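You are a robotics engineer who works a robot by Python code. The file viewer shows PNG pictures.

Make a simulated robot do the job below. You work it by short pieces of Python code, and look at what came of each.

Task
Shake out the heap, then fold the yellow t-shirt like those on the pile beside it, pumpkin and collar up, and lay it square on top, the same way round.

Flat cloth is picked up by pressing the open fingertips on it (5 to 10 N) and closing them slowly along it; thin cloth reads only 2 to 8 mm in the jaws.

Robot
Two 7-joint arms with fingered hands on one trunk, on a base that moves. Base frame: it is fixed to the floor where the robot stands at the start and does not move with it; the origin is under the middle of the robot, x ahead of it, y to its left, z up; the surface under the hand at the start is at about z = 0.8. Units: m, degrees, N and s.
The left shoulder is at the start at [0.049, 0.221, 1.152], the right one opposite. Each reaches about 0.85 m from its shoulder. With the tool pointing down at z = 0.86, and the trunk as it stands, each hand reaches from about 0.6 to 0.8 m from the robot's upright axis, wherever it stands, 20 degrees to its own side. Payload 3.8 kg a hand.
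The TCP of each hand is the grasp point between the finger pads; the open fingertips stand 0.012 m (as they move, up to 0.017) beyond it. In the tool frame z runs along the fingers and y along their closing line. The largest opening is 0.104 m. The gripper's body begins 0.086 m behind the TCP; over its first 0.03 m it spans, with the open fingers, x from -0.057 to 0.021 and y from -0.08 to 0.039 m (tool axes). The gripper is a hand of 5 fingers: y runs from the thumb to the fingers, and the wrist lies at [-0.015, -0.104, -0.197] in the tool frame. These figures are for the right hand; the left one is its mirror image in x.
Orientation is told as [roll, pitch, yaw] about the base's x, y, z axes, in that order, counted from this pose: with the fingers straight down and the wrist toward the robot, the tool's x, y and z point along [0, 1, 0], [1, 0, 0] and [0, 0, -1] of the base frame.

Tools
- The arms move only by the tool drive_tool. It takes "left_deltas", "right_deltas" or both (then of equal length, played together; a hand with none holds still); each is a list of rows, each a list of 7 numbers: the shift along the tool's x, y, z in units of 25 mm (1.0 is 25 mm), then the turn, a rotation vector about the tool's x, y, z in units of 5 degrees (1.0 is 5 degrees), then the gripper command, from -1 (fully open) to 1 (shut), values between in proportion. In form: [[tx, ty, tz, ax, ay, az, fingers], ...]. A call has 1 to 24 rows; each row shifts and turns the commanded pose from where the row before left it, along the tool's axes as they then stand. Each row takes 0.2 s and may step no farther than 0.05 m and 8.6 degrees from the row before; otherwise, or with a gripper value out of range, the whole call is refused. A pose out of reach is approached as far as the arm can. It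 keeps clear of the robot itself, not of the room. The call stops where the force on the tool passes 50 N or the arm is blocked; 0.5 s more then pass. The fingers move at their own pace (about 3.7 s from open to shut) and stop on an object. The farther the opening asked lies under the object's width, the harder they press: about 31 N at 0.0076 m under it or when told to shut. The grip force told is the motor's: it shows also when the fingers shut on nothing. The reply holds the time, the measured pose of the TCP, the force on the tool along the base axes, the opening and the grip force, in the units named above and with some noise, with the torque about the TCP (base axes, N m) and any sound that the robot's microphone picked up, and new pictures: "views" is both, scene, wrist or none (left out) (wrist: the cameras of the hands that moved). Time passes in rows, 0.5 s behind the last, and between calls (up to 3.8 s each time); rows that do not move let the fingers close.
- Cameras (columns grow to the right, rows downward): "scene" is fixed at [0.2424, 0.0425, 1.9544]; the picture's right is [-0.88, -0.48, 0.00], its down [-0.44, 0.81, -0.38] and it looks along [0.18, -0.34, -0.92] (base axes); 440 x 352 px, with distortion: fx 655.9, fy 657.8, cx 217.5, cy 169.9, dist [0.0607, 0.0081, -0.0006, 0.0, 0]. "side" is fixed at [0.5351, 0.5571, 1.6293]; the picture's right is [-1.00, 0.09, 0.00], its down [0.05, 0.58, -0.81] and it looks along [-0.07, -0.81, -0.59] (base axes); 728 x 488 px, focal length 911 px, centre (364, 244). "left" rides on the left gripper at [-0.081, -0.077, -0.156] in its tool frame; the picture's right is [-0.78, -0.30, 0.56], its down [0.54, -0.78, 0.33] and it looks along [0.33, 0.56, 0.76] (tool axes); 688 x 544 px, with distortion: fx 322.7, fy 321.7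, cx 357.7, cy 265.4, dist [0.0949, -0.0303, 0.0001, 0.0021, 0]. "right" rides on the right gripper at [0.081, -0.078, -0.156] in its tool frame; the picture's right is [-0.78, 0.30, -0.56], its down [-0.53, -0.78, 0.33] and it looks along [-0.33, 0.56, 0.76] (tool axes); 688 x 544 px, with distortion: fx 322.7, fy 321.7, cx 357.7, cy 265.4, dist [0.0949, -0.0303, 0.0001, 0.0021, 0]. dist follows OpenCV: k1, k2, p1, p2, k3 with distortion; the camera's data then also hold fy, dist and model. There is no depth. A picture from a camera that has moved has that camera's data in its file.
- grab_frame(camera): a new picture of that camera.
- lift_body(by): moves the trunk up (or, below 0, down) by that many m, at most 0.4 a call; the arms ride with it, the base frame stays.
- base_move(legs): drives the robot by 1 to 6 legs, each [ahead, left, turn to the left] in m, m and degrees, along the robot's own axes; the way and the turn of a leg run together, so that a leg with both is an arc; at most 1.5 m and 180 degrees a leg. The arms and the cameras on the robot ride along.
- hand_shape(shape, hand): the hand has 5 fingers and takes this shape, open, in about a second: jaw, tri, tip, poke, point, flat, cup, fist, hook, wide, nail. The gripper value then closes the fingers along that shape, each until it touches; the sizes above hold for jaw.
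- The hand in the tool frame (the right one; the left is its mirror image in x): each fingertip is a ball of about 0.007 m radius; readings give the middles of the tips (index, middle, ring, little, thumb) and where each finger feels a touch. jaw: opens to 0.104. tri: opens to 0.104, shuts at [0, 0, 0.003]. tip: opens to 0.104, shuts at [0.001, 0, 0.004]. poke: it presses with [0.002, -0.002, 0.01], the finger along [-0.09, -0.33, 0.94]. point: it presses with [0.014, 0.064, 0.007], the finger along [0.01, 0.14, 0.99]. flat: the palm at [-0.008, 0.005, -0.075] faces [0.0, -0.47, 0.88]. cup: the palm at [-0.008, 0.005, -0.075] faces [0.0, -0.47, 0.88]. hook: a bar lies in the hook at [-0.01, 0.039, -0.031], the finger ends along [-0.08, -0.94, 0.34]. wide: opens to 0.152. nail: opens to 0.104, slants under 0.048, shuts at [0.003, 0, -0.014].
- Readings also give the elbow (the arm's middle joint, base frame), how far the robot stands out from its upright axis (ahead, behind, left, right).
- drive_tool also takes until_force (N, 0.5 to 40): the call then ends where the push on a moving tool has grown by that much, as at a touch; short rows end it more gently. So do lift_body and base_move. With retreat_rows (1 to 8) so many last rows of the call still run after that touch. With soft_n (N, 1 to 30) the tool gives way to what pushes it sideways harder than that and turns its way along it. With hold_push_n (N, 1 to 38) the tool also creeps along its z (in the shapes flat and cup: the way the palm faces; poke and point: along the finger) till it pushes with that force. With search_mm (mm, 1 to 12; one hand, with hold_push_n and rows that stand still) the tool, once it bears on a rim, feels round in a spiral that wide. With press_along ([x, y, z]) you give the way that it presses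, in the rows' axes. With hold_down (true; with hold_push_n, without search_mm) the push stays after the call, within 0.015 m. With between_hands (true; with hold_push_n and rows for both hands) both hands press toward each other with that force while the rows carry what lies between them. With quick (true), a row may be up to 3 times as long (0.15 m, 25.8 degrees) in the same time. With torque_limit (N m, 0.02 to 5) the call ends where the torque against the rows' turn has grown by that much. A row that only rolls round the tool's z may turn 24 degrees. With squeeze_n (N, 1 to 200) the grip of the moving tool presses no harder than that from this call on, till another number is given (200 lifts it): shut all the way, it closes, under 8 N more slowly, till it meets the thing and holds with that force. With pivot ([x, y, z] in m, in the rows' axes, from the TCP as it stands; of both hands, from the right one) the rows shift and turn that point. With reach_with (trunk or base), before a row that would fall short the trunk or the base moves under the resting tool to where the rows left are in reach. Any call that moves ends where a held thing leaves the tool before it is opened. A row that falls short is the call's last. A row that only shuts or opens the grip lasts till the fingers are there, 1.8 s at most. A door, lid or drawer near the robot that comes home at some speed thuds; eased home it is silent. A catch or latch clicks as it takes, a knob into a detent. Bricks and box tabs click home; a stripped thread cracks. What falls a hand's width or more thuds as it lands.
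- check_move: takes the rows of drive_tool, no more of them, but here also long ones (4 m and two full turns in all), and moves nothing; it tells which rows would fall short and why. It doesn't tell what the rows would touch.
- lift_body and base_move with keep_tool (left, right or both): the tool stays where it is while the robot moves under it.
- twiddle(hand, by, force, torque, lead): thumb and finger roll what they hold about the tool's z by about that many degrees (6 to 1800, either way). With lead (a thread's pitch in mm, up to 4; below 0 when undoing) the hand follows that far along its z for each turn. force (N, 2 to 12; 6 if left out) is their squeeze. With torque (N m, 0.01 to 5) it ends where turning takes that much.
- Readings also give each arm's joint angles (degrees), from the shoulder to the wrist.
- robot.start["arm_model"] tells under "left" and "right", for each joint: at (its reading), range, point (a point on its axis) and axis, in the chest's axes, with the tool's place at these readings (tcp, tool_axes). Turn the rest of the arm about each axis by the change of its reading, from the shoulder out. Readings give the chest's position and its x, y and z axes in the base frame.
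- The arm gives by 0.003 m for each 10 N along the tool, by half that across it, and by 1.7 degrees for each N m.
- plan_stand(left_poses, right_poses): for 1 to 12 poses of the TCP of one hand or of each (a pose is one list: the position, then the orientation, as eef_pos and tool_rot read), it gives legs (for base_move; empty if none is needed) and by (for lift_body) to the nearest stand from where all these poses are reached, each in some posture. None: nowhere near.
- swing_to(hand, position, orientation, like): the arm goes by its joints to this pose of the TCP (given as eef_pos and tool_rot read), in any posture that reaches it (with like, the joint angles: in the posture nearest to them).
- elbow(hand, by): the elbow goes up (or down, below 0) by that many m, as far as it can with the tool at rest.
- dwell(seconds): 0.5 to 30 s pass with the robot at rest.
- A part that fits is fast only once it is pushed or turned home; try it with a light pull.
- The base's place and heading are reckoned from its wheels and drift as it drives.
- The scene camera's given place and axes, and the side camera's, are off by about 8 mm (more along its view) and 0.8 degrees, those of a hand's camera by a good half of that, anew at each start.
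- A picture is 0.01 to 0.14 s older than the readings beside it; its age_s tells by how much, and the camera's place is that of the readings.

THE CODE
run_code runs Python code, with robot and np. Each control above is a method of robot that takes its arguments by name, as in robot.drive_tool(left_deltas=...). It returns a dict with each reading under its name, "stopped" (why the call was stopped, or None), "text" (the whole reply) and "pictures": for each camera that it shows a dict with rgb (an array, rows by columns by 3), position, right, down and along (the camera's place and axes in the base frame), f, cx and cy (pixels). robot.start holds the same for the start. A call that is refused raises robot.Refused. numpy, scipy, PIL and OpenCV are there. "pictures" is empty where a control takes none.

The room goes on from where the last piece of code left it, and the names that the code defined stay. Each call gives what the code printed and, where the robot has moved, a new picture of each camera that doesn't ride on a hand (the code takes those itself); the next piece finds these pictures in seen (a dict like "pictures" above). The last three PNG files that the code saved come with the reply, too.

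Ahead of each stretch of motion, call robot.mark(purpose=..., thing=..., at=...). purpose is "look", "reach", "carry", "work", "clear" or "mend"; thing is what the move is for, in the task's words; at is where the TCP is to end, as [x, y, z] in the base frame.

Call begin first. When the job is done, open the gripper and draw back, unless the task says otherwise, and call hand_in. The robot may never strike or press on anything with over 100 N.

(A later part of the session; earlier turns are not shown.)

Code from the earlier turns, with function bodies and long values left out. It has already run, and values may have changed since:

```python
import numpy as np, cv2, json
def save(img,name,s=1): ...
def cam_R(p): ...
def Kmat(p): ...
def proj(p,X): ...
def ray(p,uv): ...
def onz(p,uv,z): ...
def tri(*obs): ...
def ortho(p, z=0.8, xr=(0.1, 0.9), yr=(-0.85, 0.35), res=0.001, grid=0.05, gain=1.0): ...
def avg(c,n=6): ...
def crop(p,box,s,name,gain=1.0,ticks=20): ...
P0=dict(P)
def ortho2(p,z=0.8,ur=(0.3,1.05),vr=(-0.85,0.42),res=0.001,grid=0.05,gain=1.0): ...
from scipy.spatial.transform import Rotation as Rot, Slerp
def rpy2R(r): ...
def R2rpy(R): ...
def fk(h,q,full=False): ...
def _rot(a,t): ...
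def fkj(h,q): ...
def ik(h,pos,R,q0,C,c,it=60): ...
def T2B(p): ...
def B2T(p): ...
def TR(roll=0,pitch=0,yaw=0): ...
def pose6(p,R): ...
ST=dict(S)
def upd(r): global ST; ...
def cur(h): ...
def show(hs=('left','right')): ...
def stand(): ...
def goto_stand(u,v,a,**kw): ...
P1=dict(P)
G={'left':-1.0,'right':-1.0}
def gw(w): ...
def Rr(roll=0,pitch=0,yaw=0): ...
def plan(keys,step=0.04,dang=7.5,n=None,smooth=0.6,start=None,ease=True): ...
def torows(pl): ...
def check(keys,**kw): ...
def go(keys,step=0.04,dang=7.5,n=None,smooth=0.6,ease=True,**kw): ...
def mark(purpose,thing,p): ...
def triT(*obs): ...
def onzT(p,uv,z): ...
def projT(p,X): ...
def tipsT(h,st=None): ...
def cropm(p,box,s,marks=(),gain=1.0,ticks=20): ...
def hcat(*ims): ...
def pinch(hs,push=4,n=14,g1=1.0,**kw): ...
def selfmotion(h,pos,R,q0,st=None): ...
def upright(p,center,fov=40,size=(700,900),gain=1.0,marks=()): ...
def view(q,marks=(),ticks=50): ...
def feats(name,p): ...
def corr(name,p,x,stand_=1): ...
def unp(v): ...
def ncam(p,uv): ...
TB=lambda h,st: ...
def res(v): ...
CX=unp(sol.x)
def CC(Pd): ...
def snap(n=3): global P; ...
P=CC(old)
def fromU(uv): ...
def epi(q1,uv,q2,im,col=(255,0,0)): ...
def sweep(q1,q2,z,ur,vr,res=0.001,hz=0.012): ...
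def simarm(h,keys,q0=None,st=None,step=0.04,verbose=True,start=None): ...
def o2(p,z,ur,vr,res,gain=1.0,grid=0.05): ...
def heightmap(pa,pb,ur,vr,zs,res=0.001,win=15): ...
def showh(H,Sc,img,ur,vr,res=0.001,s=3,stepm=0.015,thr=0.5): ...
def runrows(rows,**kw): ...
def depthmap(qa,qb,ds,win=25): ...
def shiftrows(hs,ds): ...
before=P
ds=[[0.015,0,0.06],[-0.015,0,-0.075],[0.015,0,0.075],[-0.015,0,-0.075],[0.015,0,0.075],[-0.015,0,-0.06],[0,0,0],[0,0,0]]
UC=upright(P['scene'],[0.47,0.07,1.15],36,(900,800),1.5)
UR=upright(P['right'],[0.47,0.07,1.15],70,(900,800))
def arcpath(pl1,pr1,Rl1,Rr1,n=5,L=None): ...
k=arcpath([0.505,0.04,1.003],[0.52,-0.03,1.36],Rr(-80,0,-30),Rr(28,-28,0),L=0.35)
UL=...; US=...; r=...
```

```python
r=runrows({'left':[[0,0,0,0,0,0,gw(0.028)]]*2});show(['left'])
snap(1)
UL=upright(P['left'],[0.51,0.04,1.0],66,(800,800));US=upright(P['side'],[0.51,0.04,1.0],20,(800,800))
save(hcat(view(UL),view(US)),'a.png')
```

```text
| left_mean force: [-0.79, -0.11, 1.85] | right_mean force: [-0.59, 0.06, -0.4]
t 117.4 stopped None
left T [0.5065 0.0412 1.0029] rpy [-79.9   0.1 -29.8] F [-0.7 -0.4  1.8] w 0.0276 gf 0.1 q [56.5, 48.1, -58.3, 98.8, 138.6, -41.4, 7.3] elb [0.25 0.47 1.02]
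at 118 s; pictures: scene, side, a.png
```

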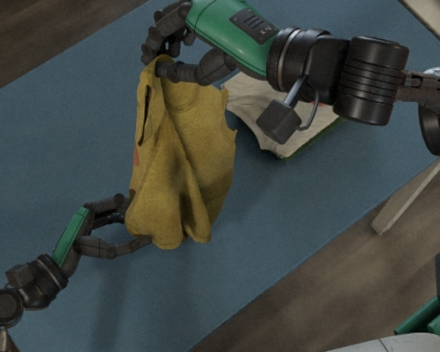

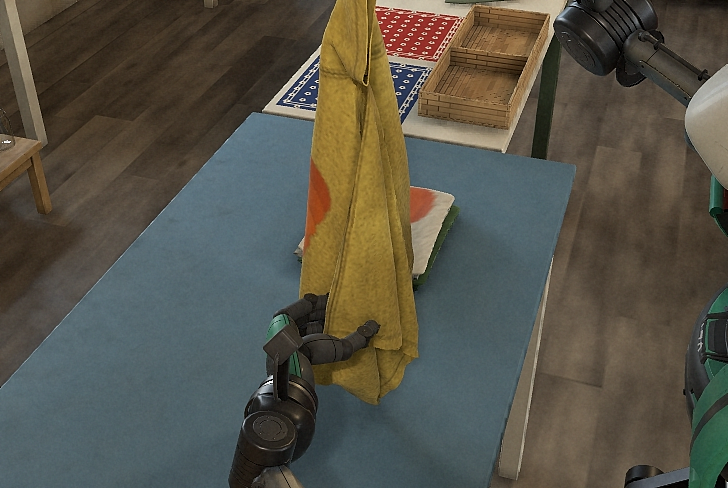

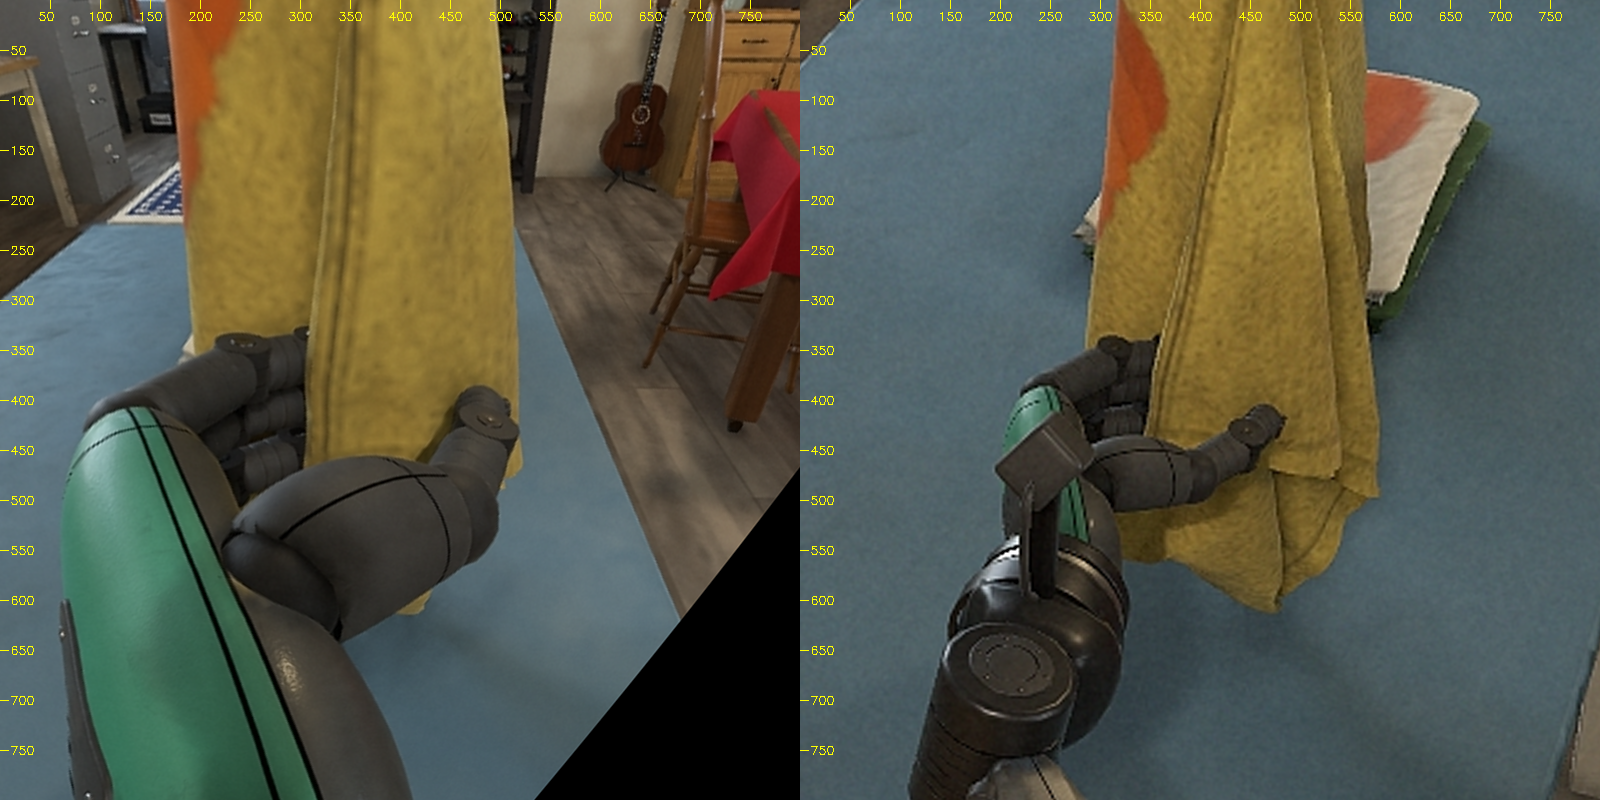

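```python
p_,R_=cur('left')
r=go({'left':[(p_-0.032*R_[:,2]-0.004*R_[:,1]+[0,0,0.0],None)]},step=0.012);show(['left'])
snap(1)
UL=upright(P['left'],[0.51,0.05,1.0],66,(800,800));US=upright(P['side'],[0.51,0.05,1.0],20,(800,800))
save(hcat(view(UL),view(US)),'a.png')
```

```text
t 120.0 stopped None
left T [0.5186 0.0705 1.0083] rpy [-79.9   0.1 -29.8] F [-1.  -0.3  1.6] w 0.0276 gf 0.1 q [57.0, 50.0, -56.9, 95.7, 141.8, -45.9, 4.9] elb [0.25 0.47 1.03]
at 120 s; pictures: scene, side, a.png
```

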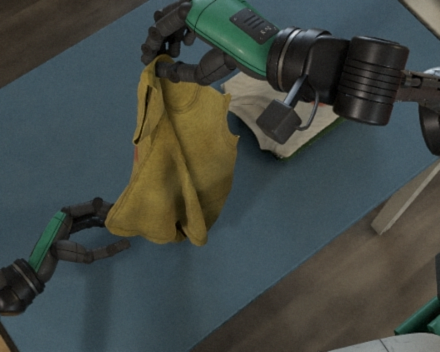

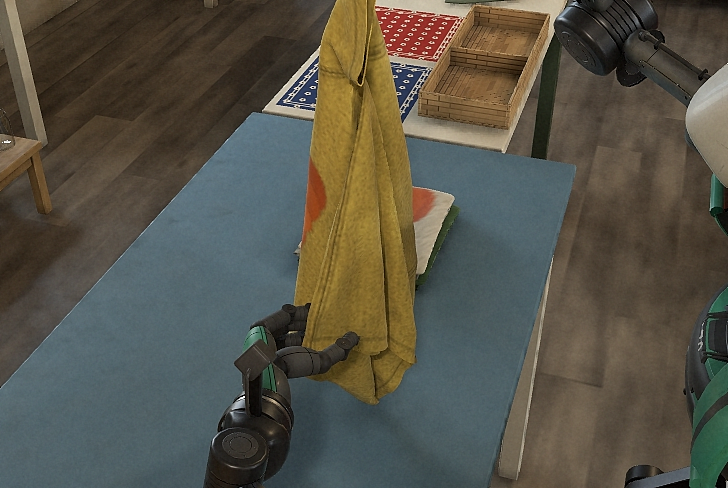

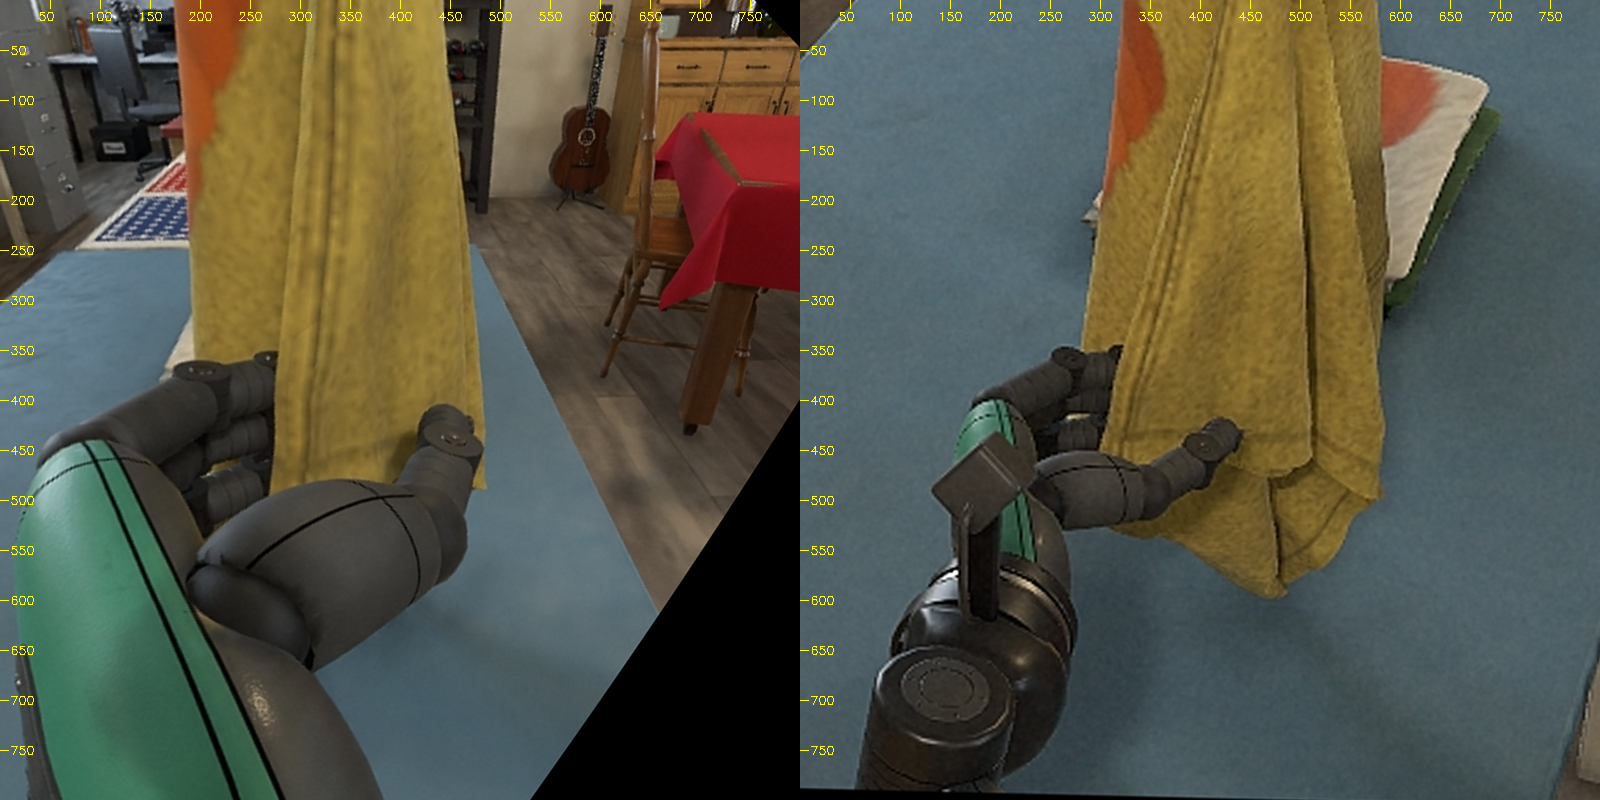

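```python
snap(2)
UC=upright(P['scene'],[0.51,0.05,1.0],14,(800,800),1.6)
UL=upright(P['left'],[0.51,0.05,1.0],66,(800,800));US=upright(P['side'],[0.51,0.05,1.0],20,(800,800))
save(hcat(view(UC,tipsT('left')),view(UL,tipsT('left'))),'a.png')
print(tipsT('left').round(3))
print(triT((UL,(303,460)),(US,(314,440))))
```

```text
[[0.534 0.056 1.013]
 [0.536 0.058 0.997]
 [0.54  0.064 0.981]
 [0.549 0.075 0.969]
 [0.498 0.08  1.007]]
(array([0.5404, 0.0744, 0.9915]), array([0.003, 0.003]))
at 121 s; pictures: a.png
```

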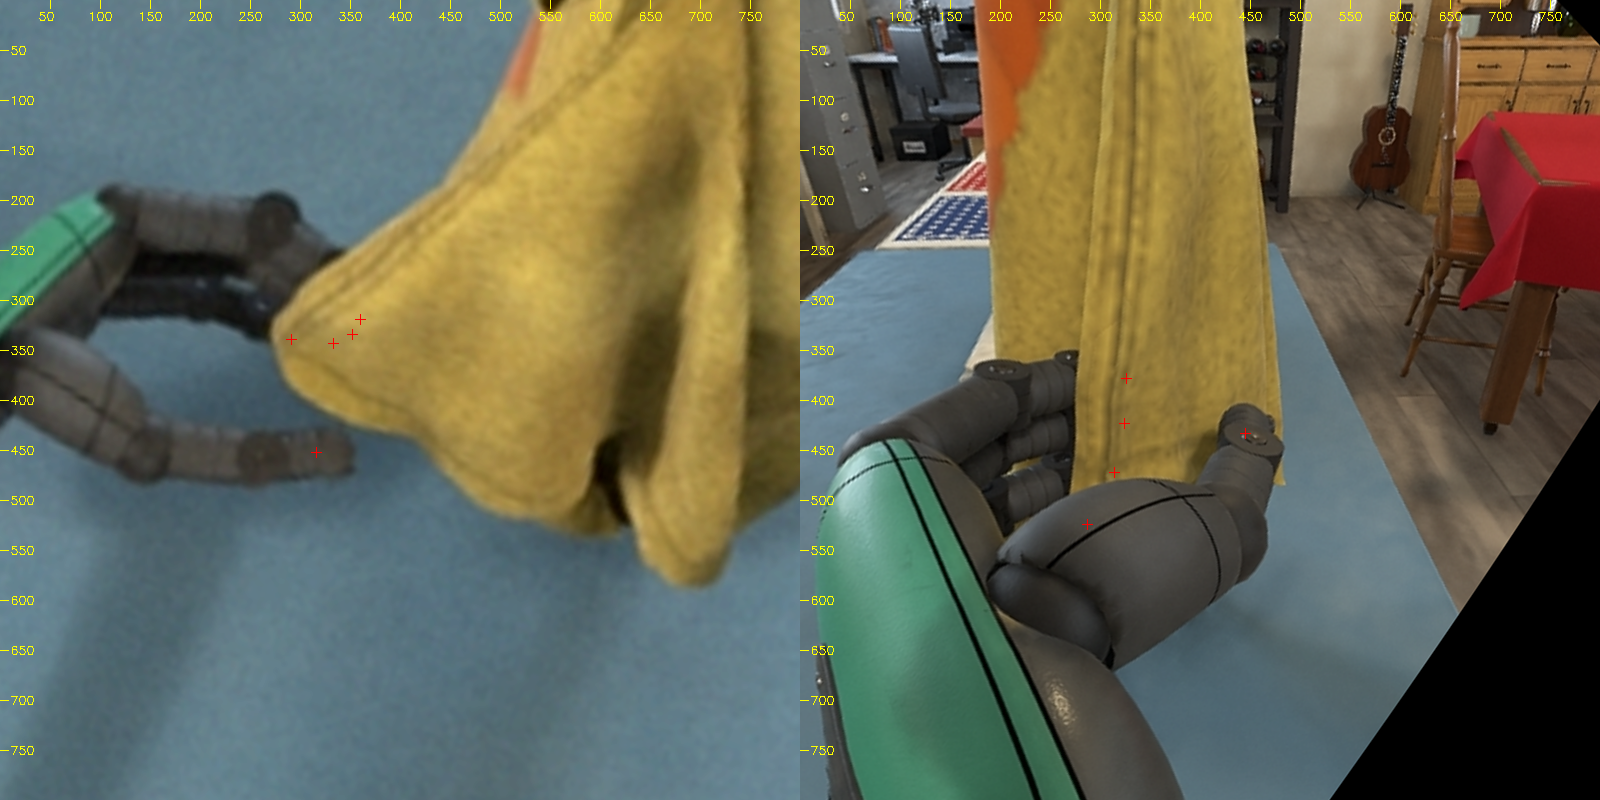

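```python
r=go({'left':[(None,None,gw(0.01))]},n=4,ease=False,squeeze_n=14)
r=runrows({'left':[[0,0,0,0,0,0,1.0]]},squeeze_n=14);show(['left']);print(ST['left_fingertips'])
snap(1);a=view(upright(P['left'],[0.51,0.05,1.0],66,(700,700)))
k=arcpath([0.47,0.243,1.25],[0.47,-0.099,1.32],Rr(-22,-15,0),Rr(50,-10,0),L=0.35)
mark('work','yellow t-shirt (shake out)',[0.47,0.243,1.25])
r=go(k,step=0.035,dang=6);show();print(ST['left_fingertips'],ST['right_fingertips'])
snap(1)
save(hcat(a,crop(P['right'],(0,260,420,544),2,None)),'a.png');save(P['left']['rgb'],'b.png')
```

```text
| left_mean force: [-1.0, -0.08, 1.45] | right_mean force: [-0.38, -0.01, -0.33]
  | left_mean force: [-0.99, -0.07, 1.45] | right_mean force: [-0.38, -0.04, -0.33]
t 124.8 stopped None
left T [0.5184 0.0702 1.0085] rpy [-79.9   0.1 -29.8] F [13.6 -4.1  1.4] w 0.0 gf 13.5 q [57.0, 50.0, -56.9, 95.8, 141.8, -45.9, 4.9] elb [0.25 0.47 1.03]
[[-0.008, 0.0027, 0.0038], [0.0105, 0.0039, 0.0055], [0.0278, 0.0001, 0.0013], [0.0426, 0.0018, -0.0118], [0.0002, -0.0103, 0.0033]]
t 127.8 stopped None
left T [0.4699 0.2439 1.2501] rpy [-21.9 -14.9  -0.1] F [-0.2  0.1  0. ] w 0.0 gf 14.0 q [104.2, 74.0, -47.7, 123.0, 90.7, -80.7, 56.8] elb [0.18 0.54 1.18]
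right T [ 0.4702 -0.0996  1.3203] rpy [ 49.6 -10.2   0.1] F [ 0.  -0.5  0.4] w 0.0072 gf 14.2 q [83.7, 54.3, -18.2, 115.7, 90.1, -84.0, 70.3] elb [ 0.27 -0.41  1.13]
[[-0.0087, 0.0018, 0.0038], [0.0105, 0.0039, 0.0055], [0.0278, 0.0001, 0.0013], [0.0426, 0.0018, -0.0118], [0.001, -0.0075, 0.0033]] [[0.0064, 0.0107, 0.0044], [-0.0117, 0.0096, 0.0042], [-0.0285, 0.005, 0.0], [-0.0424, 0.0077, -0.0127], [0.0017, -0.0028, -0.0003]]
at 128 s; pictures: scene, side, a.png, b.png
```

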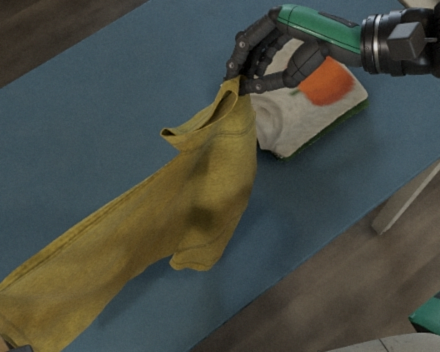

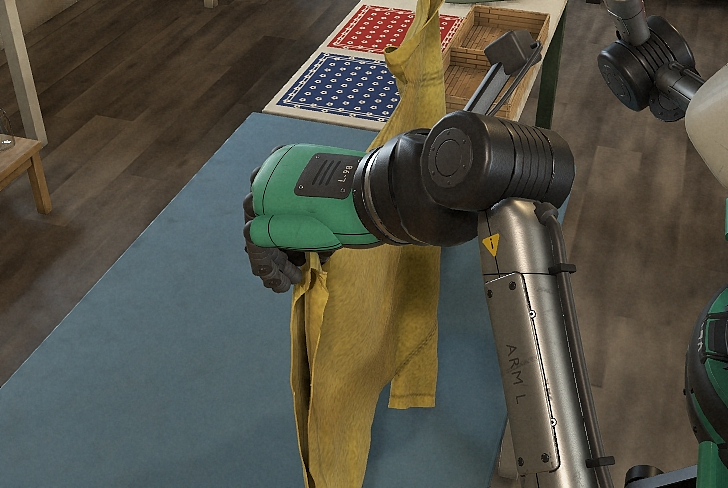

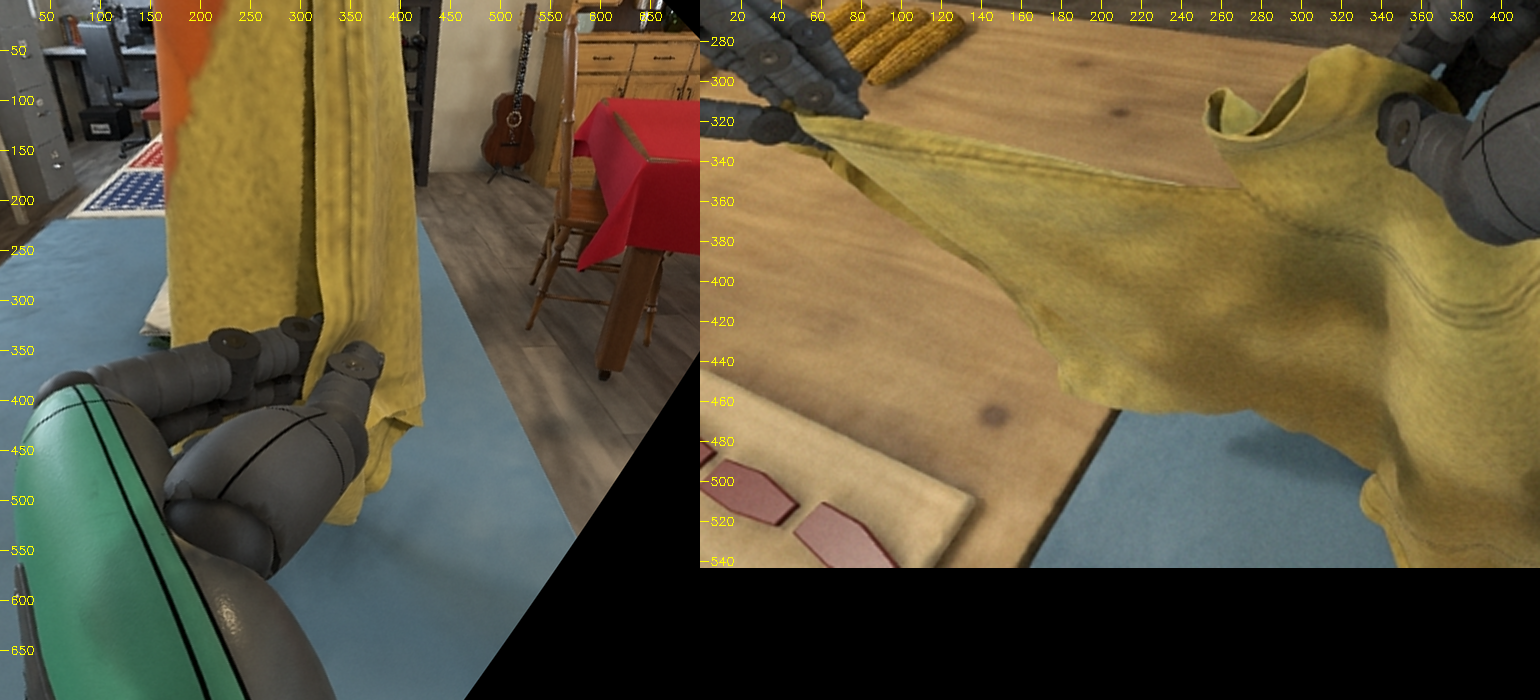

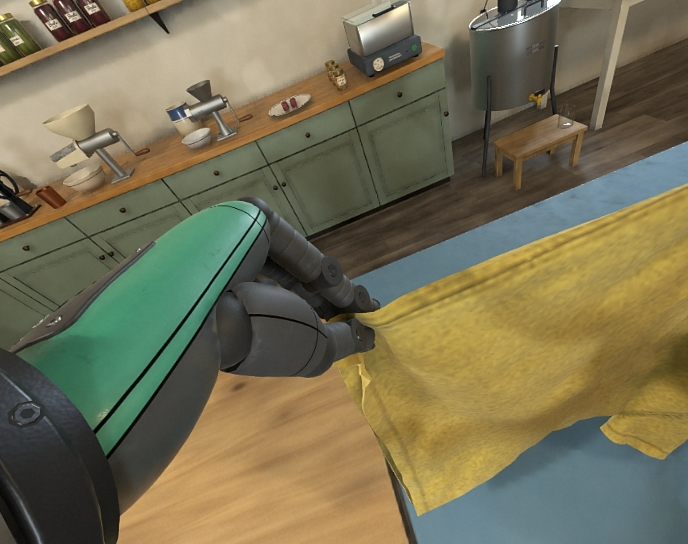

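```python
snap(1)
def vplane(p,u,vr=(-0.3,0.36),zr=(0.8,1.42),res=0.001,gain=1.0):
    vs=np.arange(vr[1],vr[0],-res);zs=np.arange(zr[1],zr[0],-res);Z,V=np.meshgrid(zs,vs,indexing='ij')
    uv=projT(p,np.stack([np.full_like(Z,u),V,Z],-1)).astype(np.float32)
    im=np.clip(cv2.remap(p['rgb'],uv[...,0],uv[...,1],cv2.INTER_CUBIC)*gain,0,255).astype(np.uint8)
    for z in np.arange(0.85,zr[1],0.05): cv2.putText(im,'_%.2f'%z,(0,int((zr[1]-z)/res)),0,0.4,(255,255,0))
    for v in np.arange(-0.25,vr[1],0.1): cv2.putText(im,'|%.2f'%v,(int((vr[1]-v)/res),12),0,0.4,(255,255,0))
    return im
save(hcat(vplane(P['left'],0.465),vplane(P['right'],0.465),vplane(P['scene'],0.465,gain=1.5)),'a.png')
save(hcat(crop(P['scene'],(100,60,280,290),3,None,1.5),crop(P['side'],(280,0,480,488),1.5,None),crop(P['left'],(330,250,688,544),2,None)),'b.png')
```

```text
at 132 s; pictures: a.png, b.png
```

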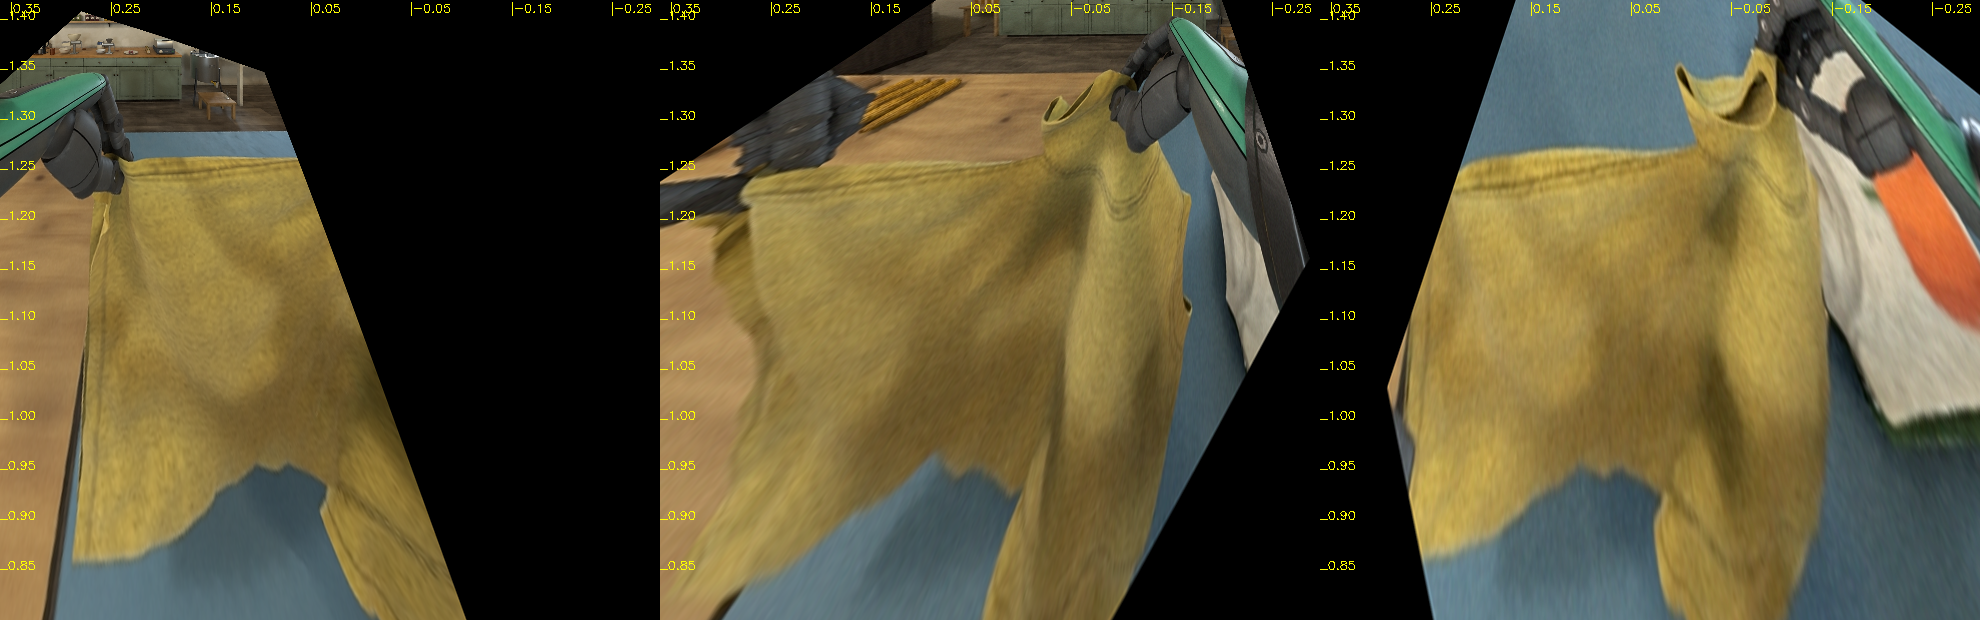

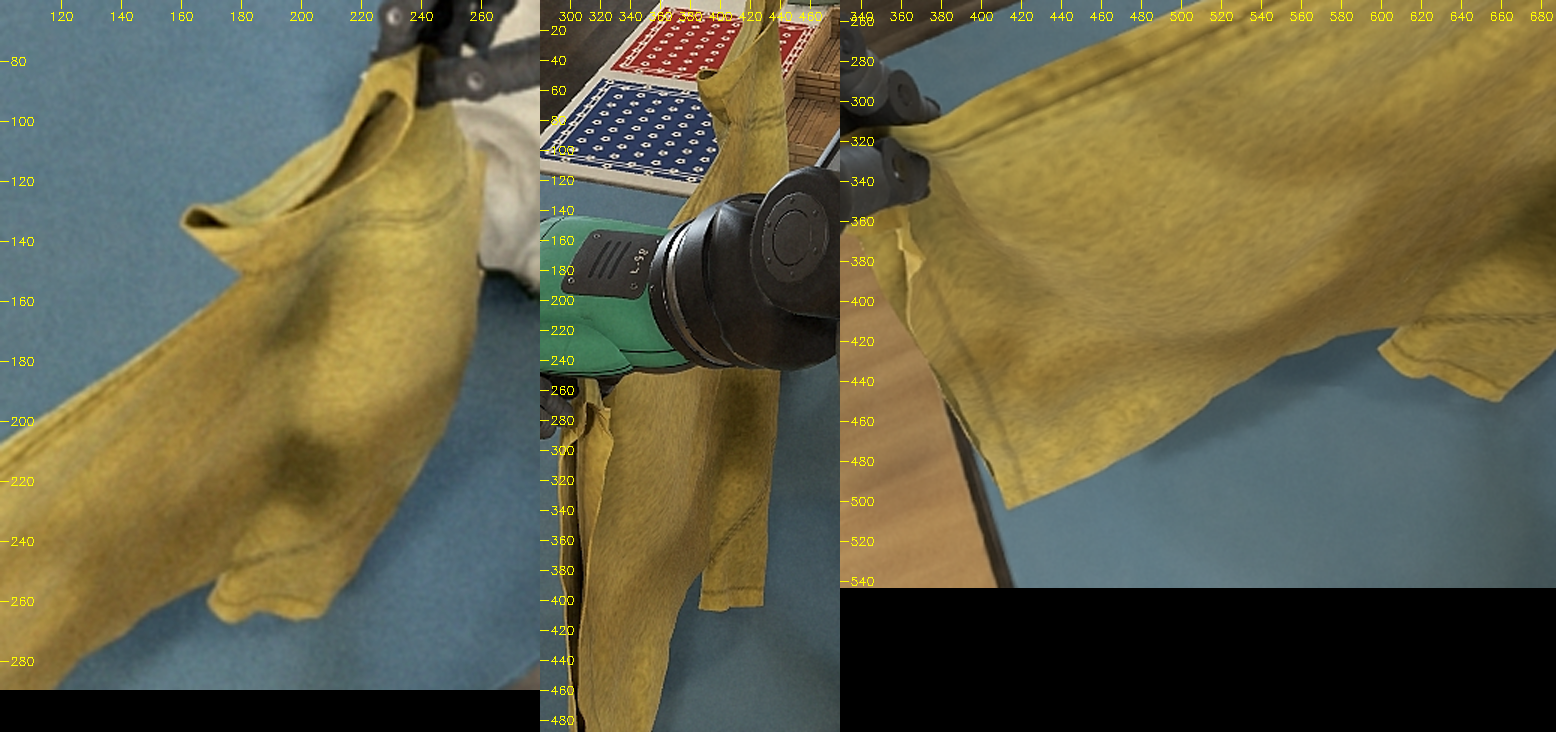

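```python
print('sleeve tip',triT((P['side'],(428,402)),(P['scene'],(206,265)),(P['left'],(660,449))))
print('sleeve under',triT((P['side'],(386,405)),(P['scene'],(169,260)),(P['left'],(599,424))))
print('armpit up',triT((P['side'],(399,86)),(P['scene'],(180,150.5))))
print('sleeve end under up',triT((P['side'],(385,52)),(P['scene'],(160,134))))
print('hem low', [onzT(P['left'],(413,503),z) for z in (0.93,0.95,0.97)])
save(P['right']['rgb'],'a.png',1.5)
```

```text
sleeve tip (array([ 0.4335, -0.0269,  0.8372]), array([0.0029, 0.0007, 0.0026]))
sleeve under (array([0.4712, 0.0234, 0.8676]), array([0.0035, 0.0008, 0.0029]))
armpit up (array([ 0.4769, -0.0235,  1.2481]), array([0.0005, 0.0005]))
sleeve end under up (array([ 0.4885, -0.0084,  1.2883]), array([0.0027, 0.0027]))
hem low [array([0.4514, 0.2799, 0.93  ]), array([0.4472, 0.2776, 0.95  ]), array([0.4429, 0.2753, 0.97  ])]
at 132 s; pictures: a.png
```

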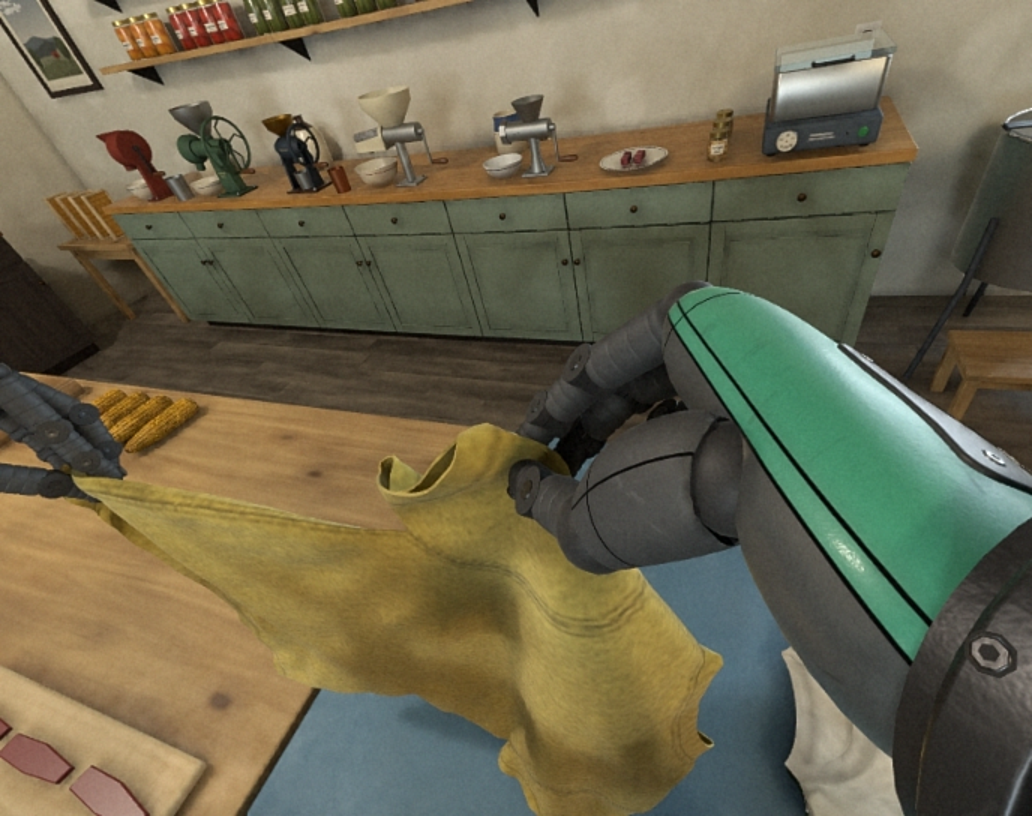

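```python
Q=CC(P1)
save(hcat(ortho2(Q['left'],0.13,(-0.1,0.6),(-0.4,0.5),0.0015,0.1,1.3),ortho2(Q['right'],0.13,(-0.1,0.6),(-0.8,0.1),0.0015,0.1,1.3),ortho2(Q['scene'],0.13,(-0.1,0.6),(-0.8,0.1),0.0015,0.1,1.6)),'a.png')
q0=corr('left',P0['left'],CX,0);save(ortho2(q0,0.0,(-0.1,0.7),(-0.2,0.8),0.0015,0.1,1.6),'b.png')
```

```text
at 132 s; pictures: a.png, b.png
```

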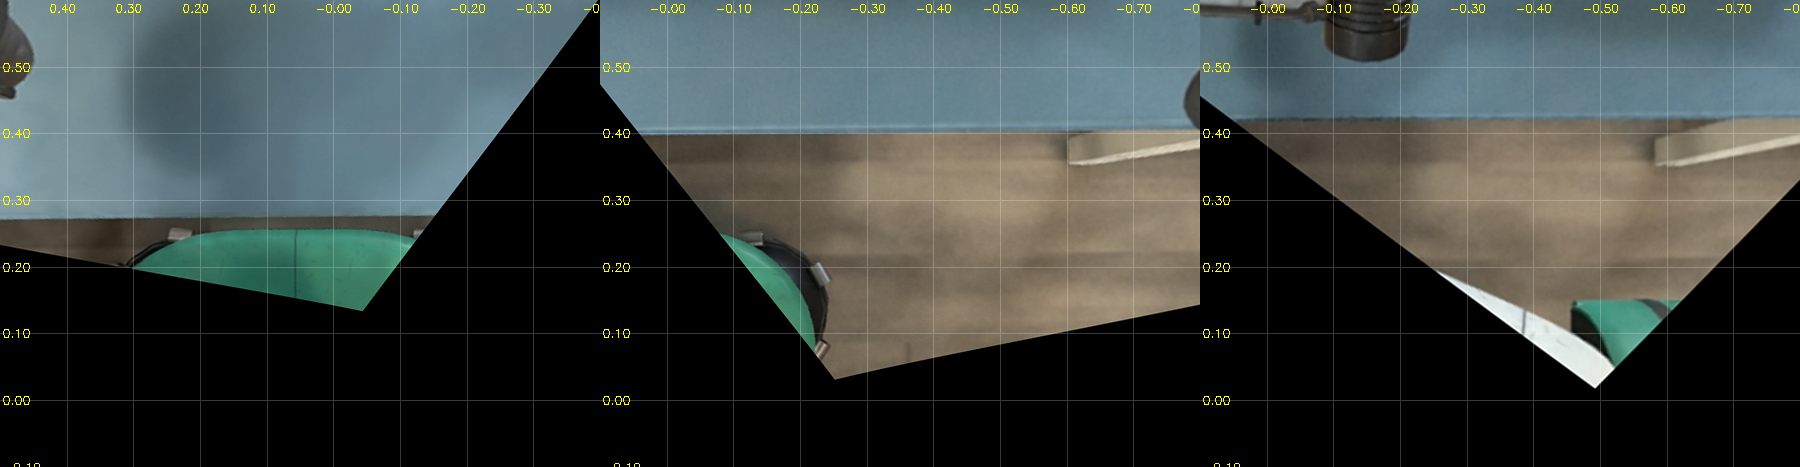

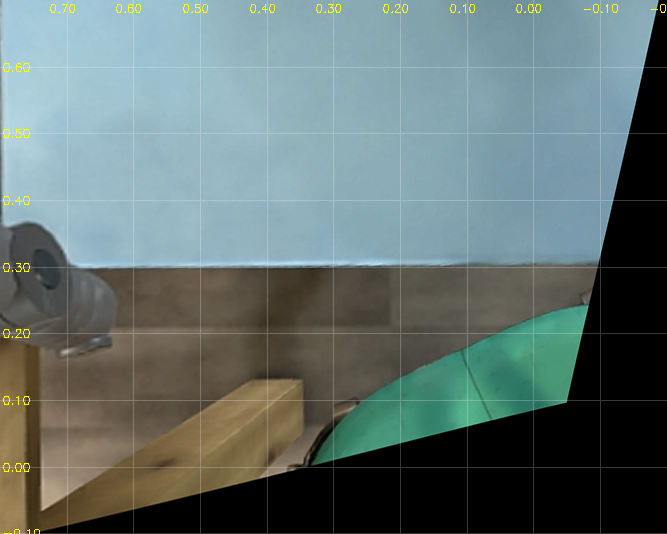

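```python
def st_at(u,v,a=0):
    st=dict(ST);s0=stand();Rz=Rot.from_euler('z',a-s0[2],degrees=True).as_matrix()
    c=B2T(ST['chest position']);c2=Rz@(c-[s0[0],s0[1],0])+[u,v,0]
    st['chest position']=T2B(c2);st['chest axes']=(Rz@np.array(ST['chest axes']).T).T;return st
st2=st_at(0.10,0.0)
ll=[([0.385,0.243,1.235],Rr(-32,0,0)),([0.42,0.243,1.185],Rr(-30,5,0)),([0.56,0.243,1.05],Rr(-20,8,0)),([0.70,0.243,0.90],Rr(-10,8,0)),([0.762,0.243,0.825],Rr(0,5,0))]
lr=[([0.385,-0.105,1.305],Rr(55,0,0)),([0.42,-0.105,1.255],Rr(52,5,0)),([0.56,-0.105,1.12],Rr(48,5,-5)),([0.70,-0.105,0.97],Rr(40,5,-12)),([0.835,-0.105,0.825],Rr(22,0,-25))]
for n_ in range(0,6):
    simarm('left',[(None,None)]+ll[:n_],st=st2);simarm('right',[(None,None)]+lr[:n_],st=st2)
```

```text
left worst 0.0005 q [104.  91. -42. 130. 104. -79.  51.] elbow [0.16 0.52 1.17]
right worst 0.0003 q [ 88.  54. -18. 127.  92. -87.  84.] elbow [ 0.33 -0.45  1.15]
left worst 0.0005 q [107. 103. -42. 132. 127. -84.  54.] elbow [0.1  0.51 1.17]
right worst 0.0003 q [ 83.  60.  -5. 136. 108. -89.  99.] elbow [ 0.3  -0.47  1.14]
left worst 0.0005 q [101. 101. -48. 133. 121. -80.  52.] elbow [0.11 0.51 1.17]
right worst 0.0003 q [ 72.  61.  -6. 136. 104. -88.  94.] elbow [ 0.29 -0.47  1.12]
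left worst 0.0005 q [ 86.  80. -61. 121.  90. -72.  49.] elbow [0.22 0.51 1.15]
right worst 0.0003 q [ 53.  58. -20. 129.  77. -74.  79.] elbow [ 0.29 -0.46  1.06]
left worst 0.0005 q [ 79.  55. -73.  90.  70. -63.  39.] elbow [0.33 0.45 1.1 ]
right worst 0.0003 q [ 54.  43. -39. 103.  54. -64.  68.] elbow [ 0.33 -0.4   1.01]
left worst 0.0005 q [ 78.  40. -78.  71.  58. -56.  36.] elbow [0.38 0.39 1.07]
right worst 0.0003 q [ 66.  16. -54.  55.  28. -54.  68.] elbow [ 0.4  -0.28  1.01]
at 132 s; pictures: none, as the robot has not moved
```

```python
mark('carry','yellow t-shirt (lay it flat)',cur('right')[0])
r=goto_stand(0.10,0.0,0,keep_tool='both');show();print(r['text'].split('\n')[-6:])
print(ST['left_fingertips'],ST['right_fingertips'])
check({'left':ll,'right':lr},step=0.035)
```

```text
leg [ 0.066 -0.04  -0.1  ] stand [0.1 0.  0.4] None
t 134.1 stopped None
left T [0.469  0.2442 1.25  ] rpy [-22.  -14.9  -0.3] F [-0.5  0.2  0.1] w 0.0 gf 13.7 q [103.8, 90.9, -42.0, 129.8, 104.5, -78.5, 51.2] elb [0.16 0.52 1.18]
right T [ 0.4689 -0.0983  1.3206] rpy [49.7 -9.9  0.3] F [ 0.2 -0.8  0.1] w 0.0072 gf 14.0 q [88.1, 54.9, -18.3, 126.5, 92.4, -86.1, 83.7] elb [ 0.33 -0.45  1.15]
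['right_elbow: [0.11, -0.5469, 1.1501]', 'trunk travel left (down, up): [-0.229, 0.227]', 'robot x, y, heading: [0.091, -0.0417, -24.3]', 'stands out: [0.42, 0.38, 0.58, 0.54]', 'chest position: [0.1012, -0.0426, 1.1567]', 'chest axes: [[0.9014, -0.4113, -0.1356], [0.4151, 0.9098, -0.0003], [0.1235, -0.0561, 0.9908]]']
[[-0.0087, 0.0018, 0.0038], [0.0105, 0.0039, 0.0055], [0.0278, 0.0001, 0.0013], [0.0426, 0.0018, -0.0118], [0.001, -0.0075, 0.0033]] [[0.0064, 0.0107, 0.0044], [-0.0117, 0.0096, 0.0042], [-0.0285, 0.005, 0.0], [-0.0424, 0.0077, -0.0127], [0.0017, -0.0028, -0.0003]]
23 rows; every row is in reach
left fingertips at the last pose, as now bent (base frame): [[0.792, -0.107, 0.821], [0.802, -0.09, 0.82], [0.806, -0.073, 0.824], [0.814, -0.06, 0.837], [0.787, -0.094, 0.822]]
right fingertips at the last pose, as now bent (base frame): [[0.727, -0.448, 0.823], [0.714, -0.457, 0.817], [0.698, -0.465, 0.814], [0.686, -0.479, 0.819], [0.714, -0.441, 0.825]]
at 134 s; pictures: scene, side
```

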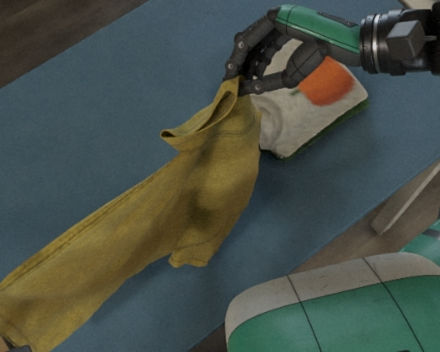

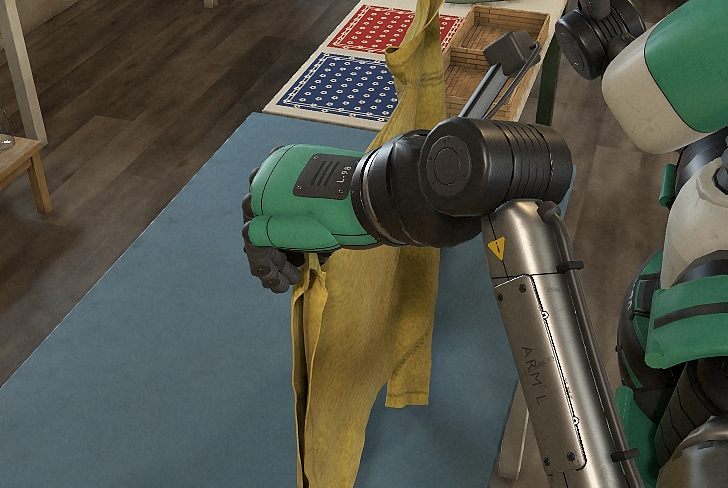

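```python
mark('carry','yellow t-shirt (lay it flat)',lr[-1][0])
r=go({'left':ll[:1],'right':lr[:1]},step=0.018,dang=4)
r=go({'left':ll[1:3],'right':lr[1:3]},step=0.028);show()
snap(1)
save(hcat(ortho2(P['scene'],0.805,(0.28,0.75),(-0.28,0.36),gain=1.5),P['left']['rgb']),'a.png');save(P['right']['rgb'],'b.png')
```

```text
t 138.4 stopped None
left T [0.5602 0.2427 1.0493] rpy [-20.    8.2   0.2] F [-0.9 -0.3  0.4] w 0.0 gf 14.3 q [82.8, 79.7, -57.7, 120.6, 89.8, -73.0, 49.3] elb [0.23 0.51 1.15]
right T [ 0.5595 -0.1036  1.1194] rpy [48.3  5.2 -4.6] F [ 0.1 -0.   0.6] w 0.0072 gf 14.3 q [53.3, 58.9, -21.0, 129.2, 77.9, -72.4, 78.8] elb [ 0.28 -0.46  1.06]
at 138 s; pictures: scene, side, a.png, b.png
```

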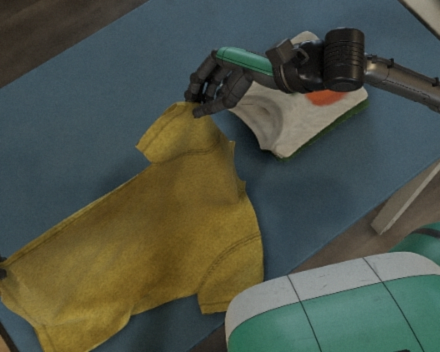

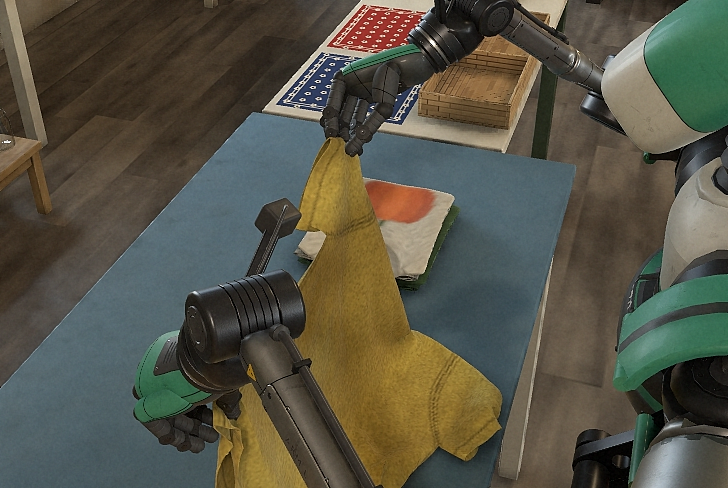

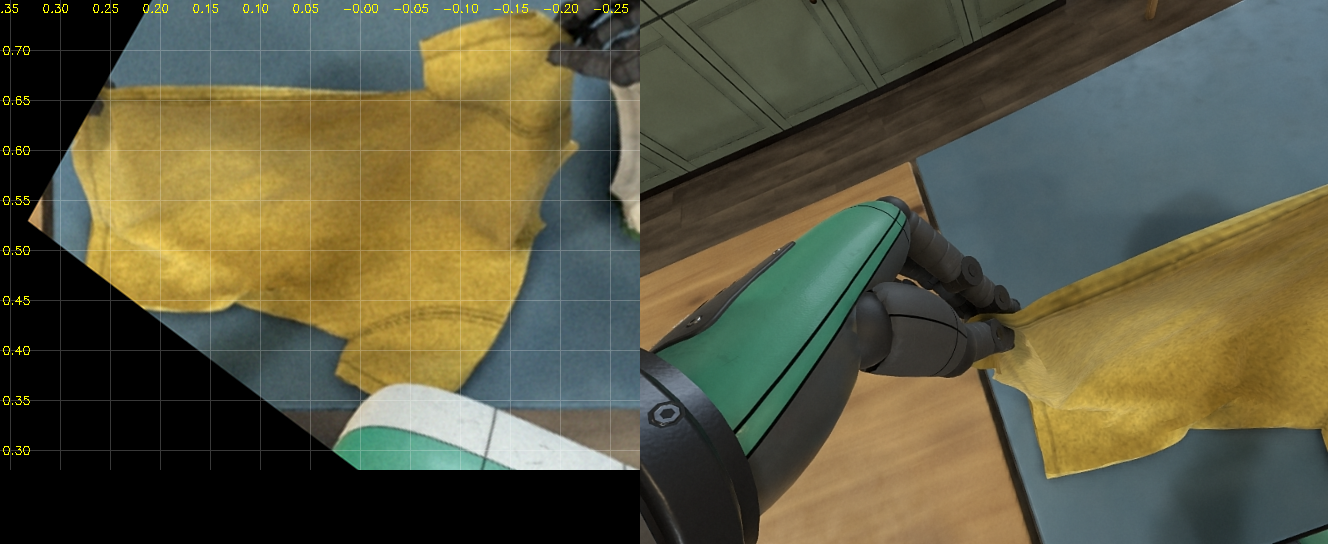

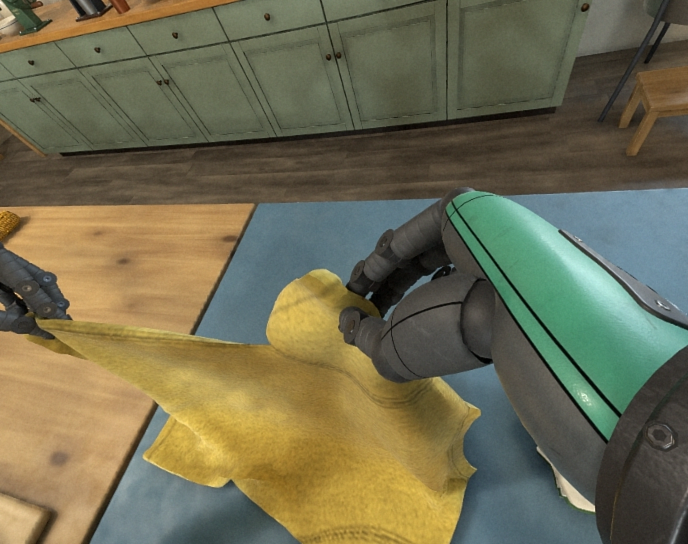

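```python
r=go({'left':ll[3:],'right':lr[3:]},step=0.03);show()
snap(3)
UR_,VR_=(0.28,0.92),(-0.28,0.36)
save(hcat(ortho2(P['scene'],0.805,UR_,VR_,gain=1.5),ortho2(P['side'],0.805,UR_,VR_)),'a.png');save(hcat(P['left']['rgb'],P['right']['rgb']),'b.png')
save(hcat(ortho2(P['left'],0.805,UR_,VR_),ortho2(P['right'],0.805,UR_,VR_)),'c.png')
```

```text
t 142.9 stopped None
left T [0.7632 0.2433 0.8251] rpy [-0.1  4.9 -0.1] F [-0.1 -0.4 -0.1] w 0.0 gf 14.2 q [77.4, 40.1, -77.6, 70.2, 57.8, -56.4, 35.4] elb [0.38 0.39 1.07]
right T [ 0.8357 -0.106   0.8263] rpy [ 22.1  -0.2 -24.8] F [-0.7  0.2  0.6] w 0.0072 gf 14.0 q [66.0, 16.6, -54.0, 55.0, 28.9, -54.0, 67.6] elb [ 0.4  -0.28  1.02]
at 143 s; pictures: scene, side, a.png, b.png, c.png
```

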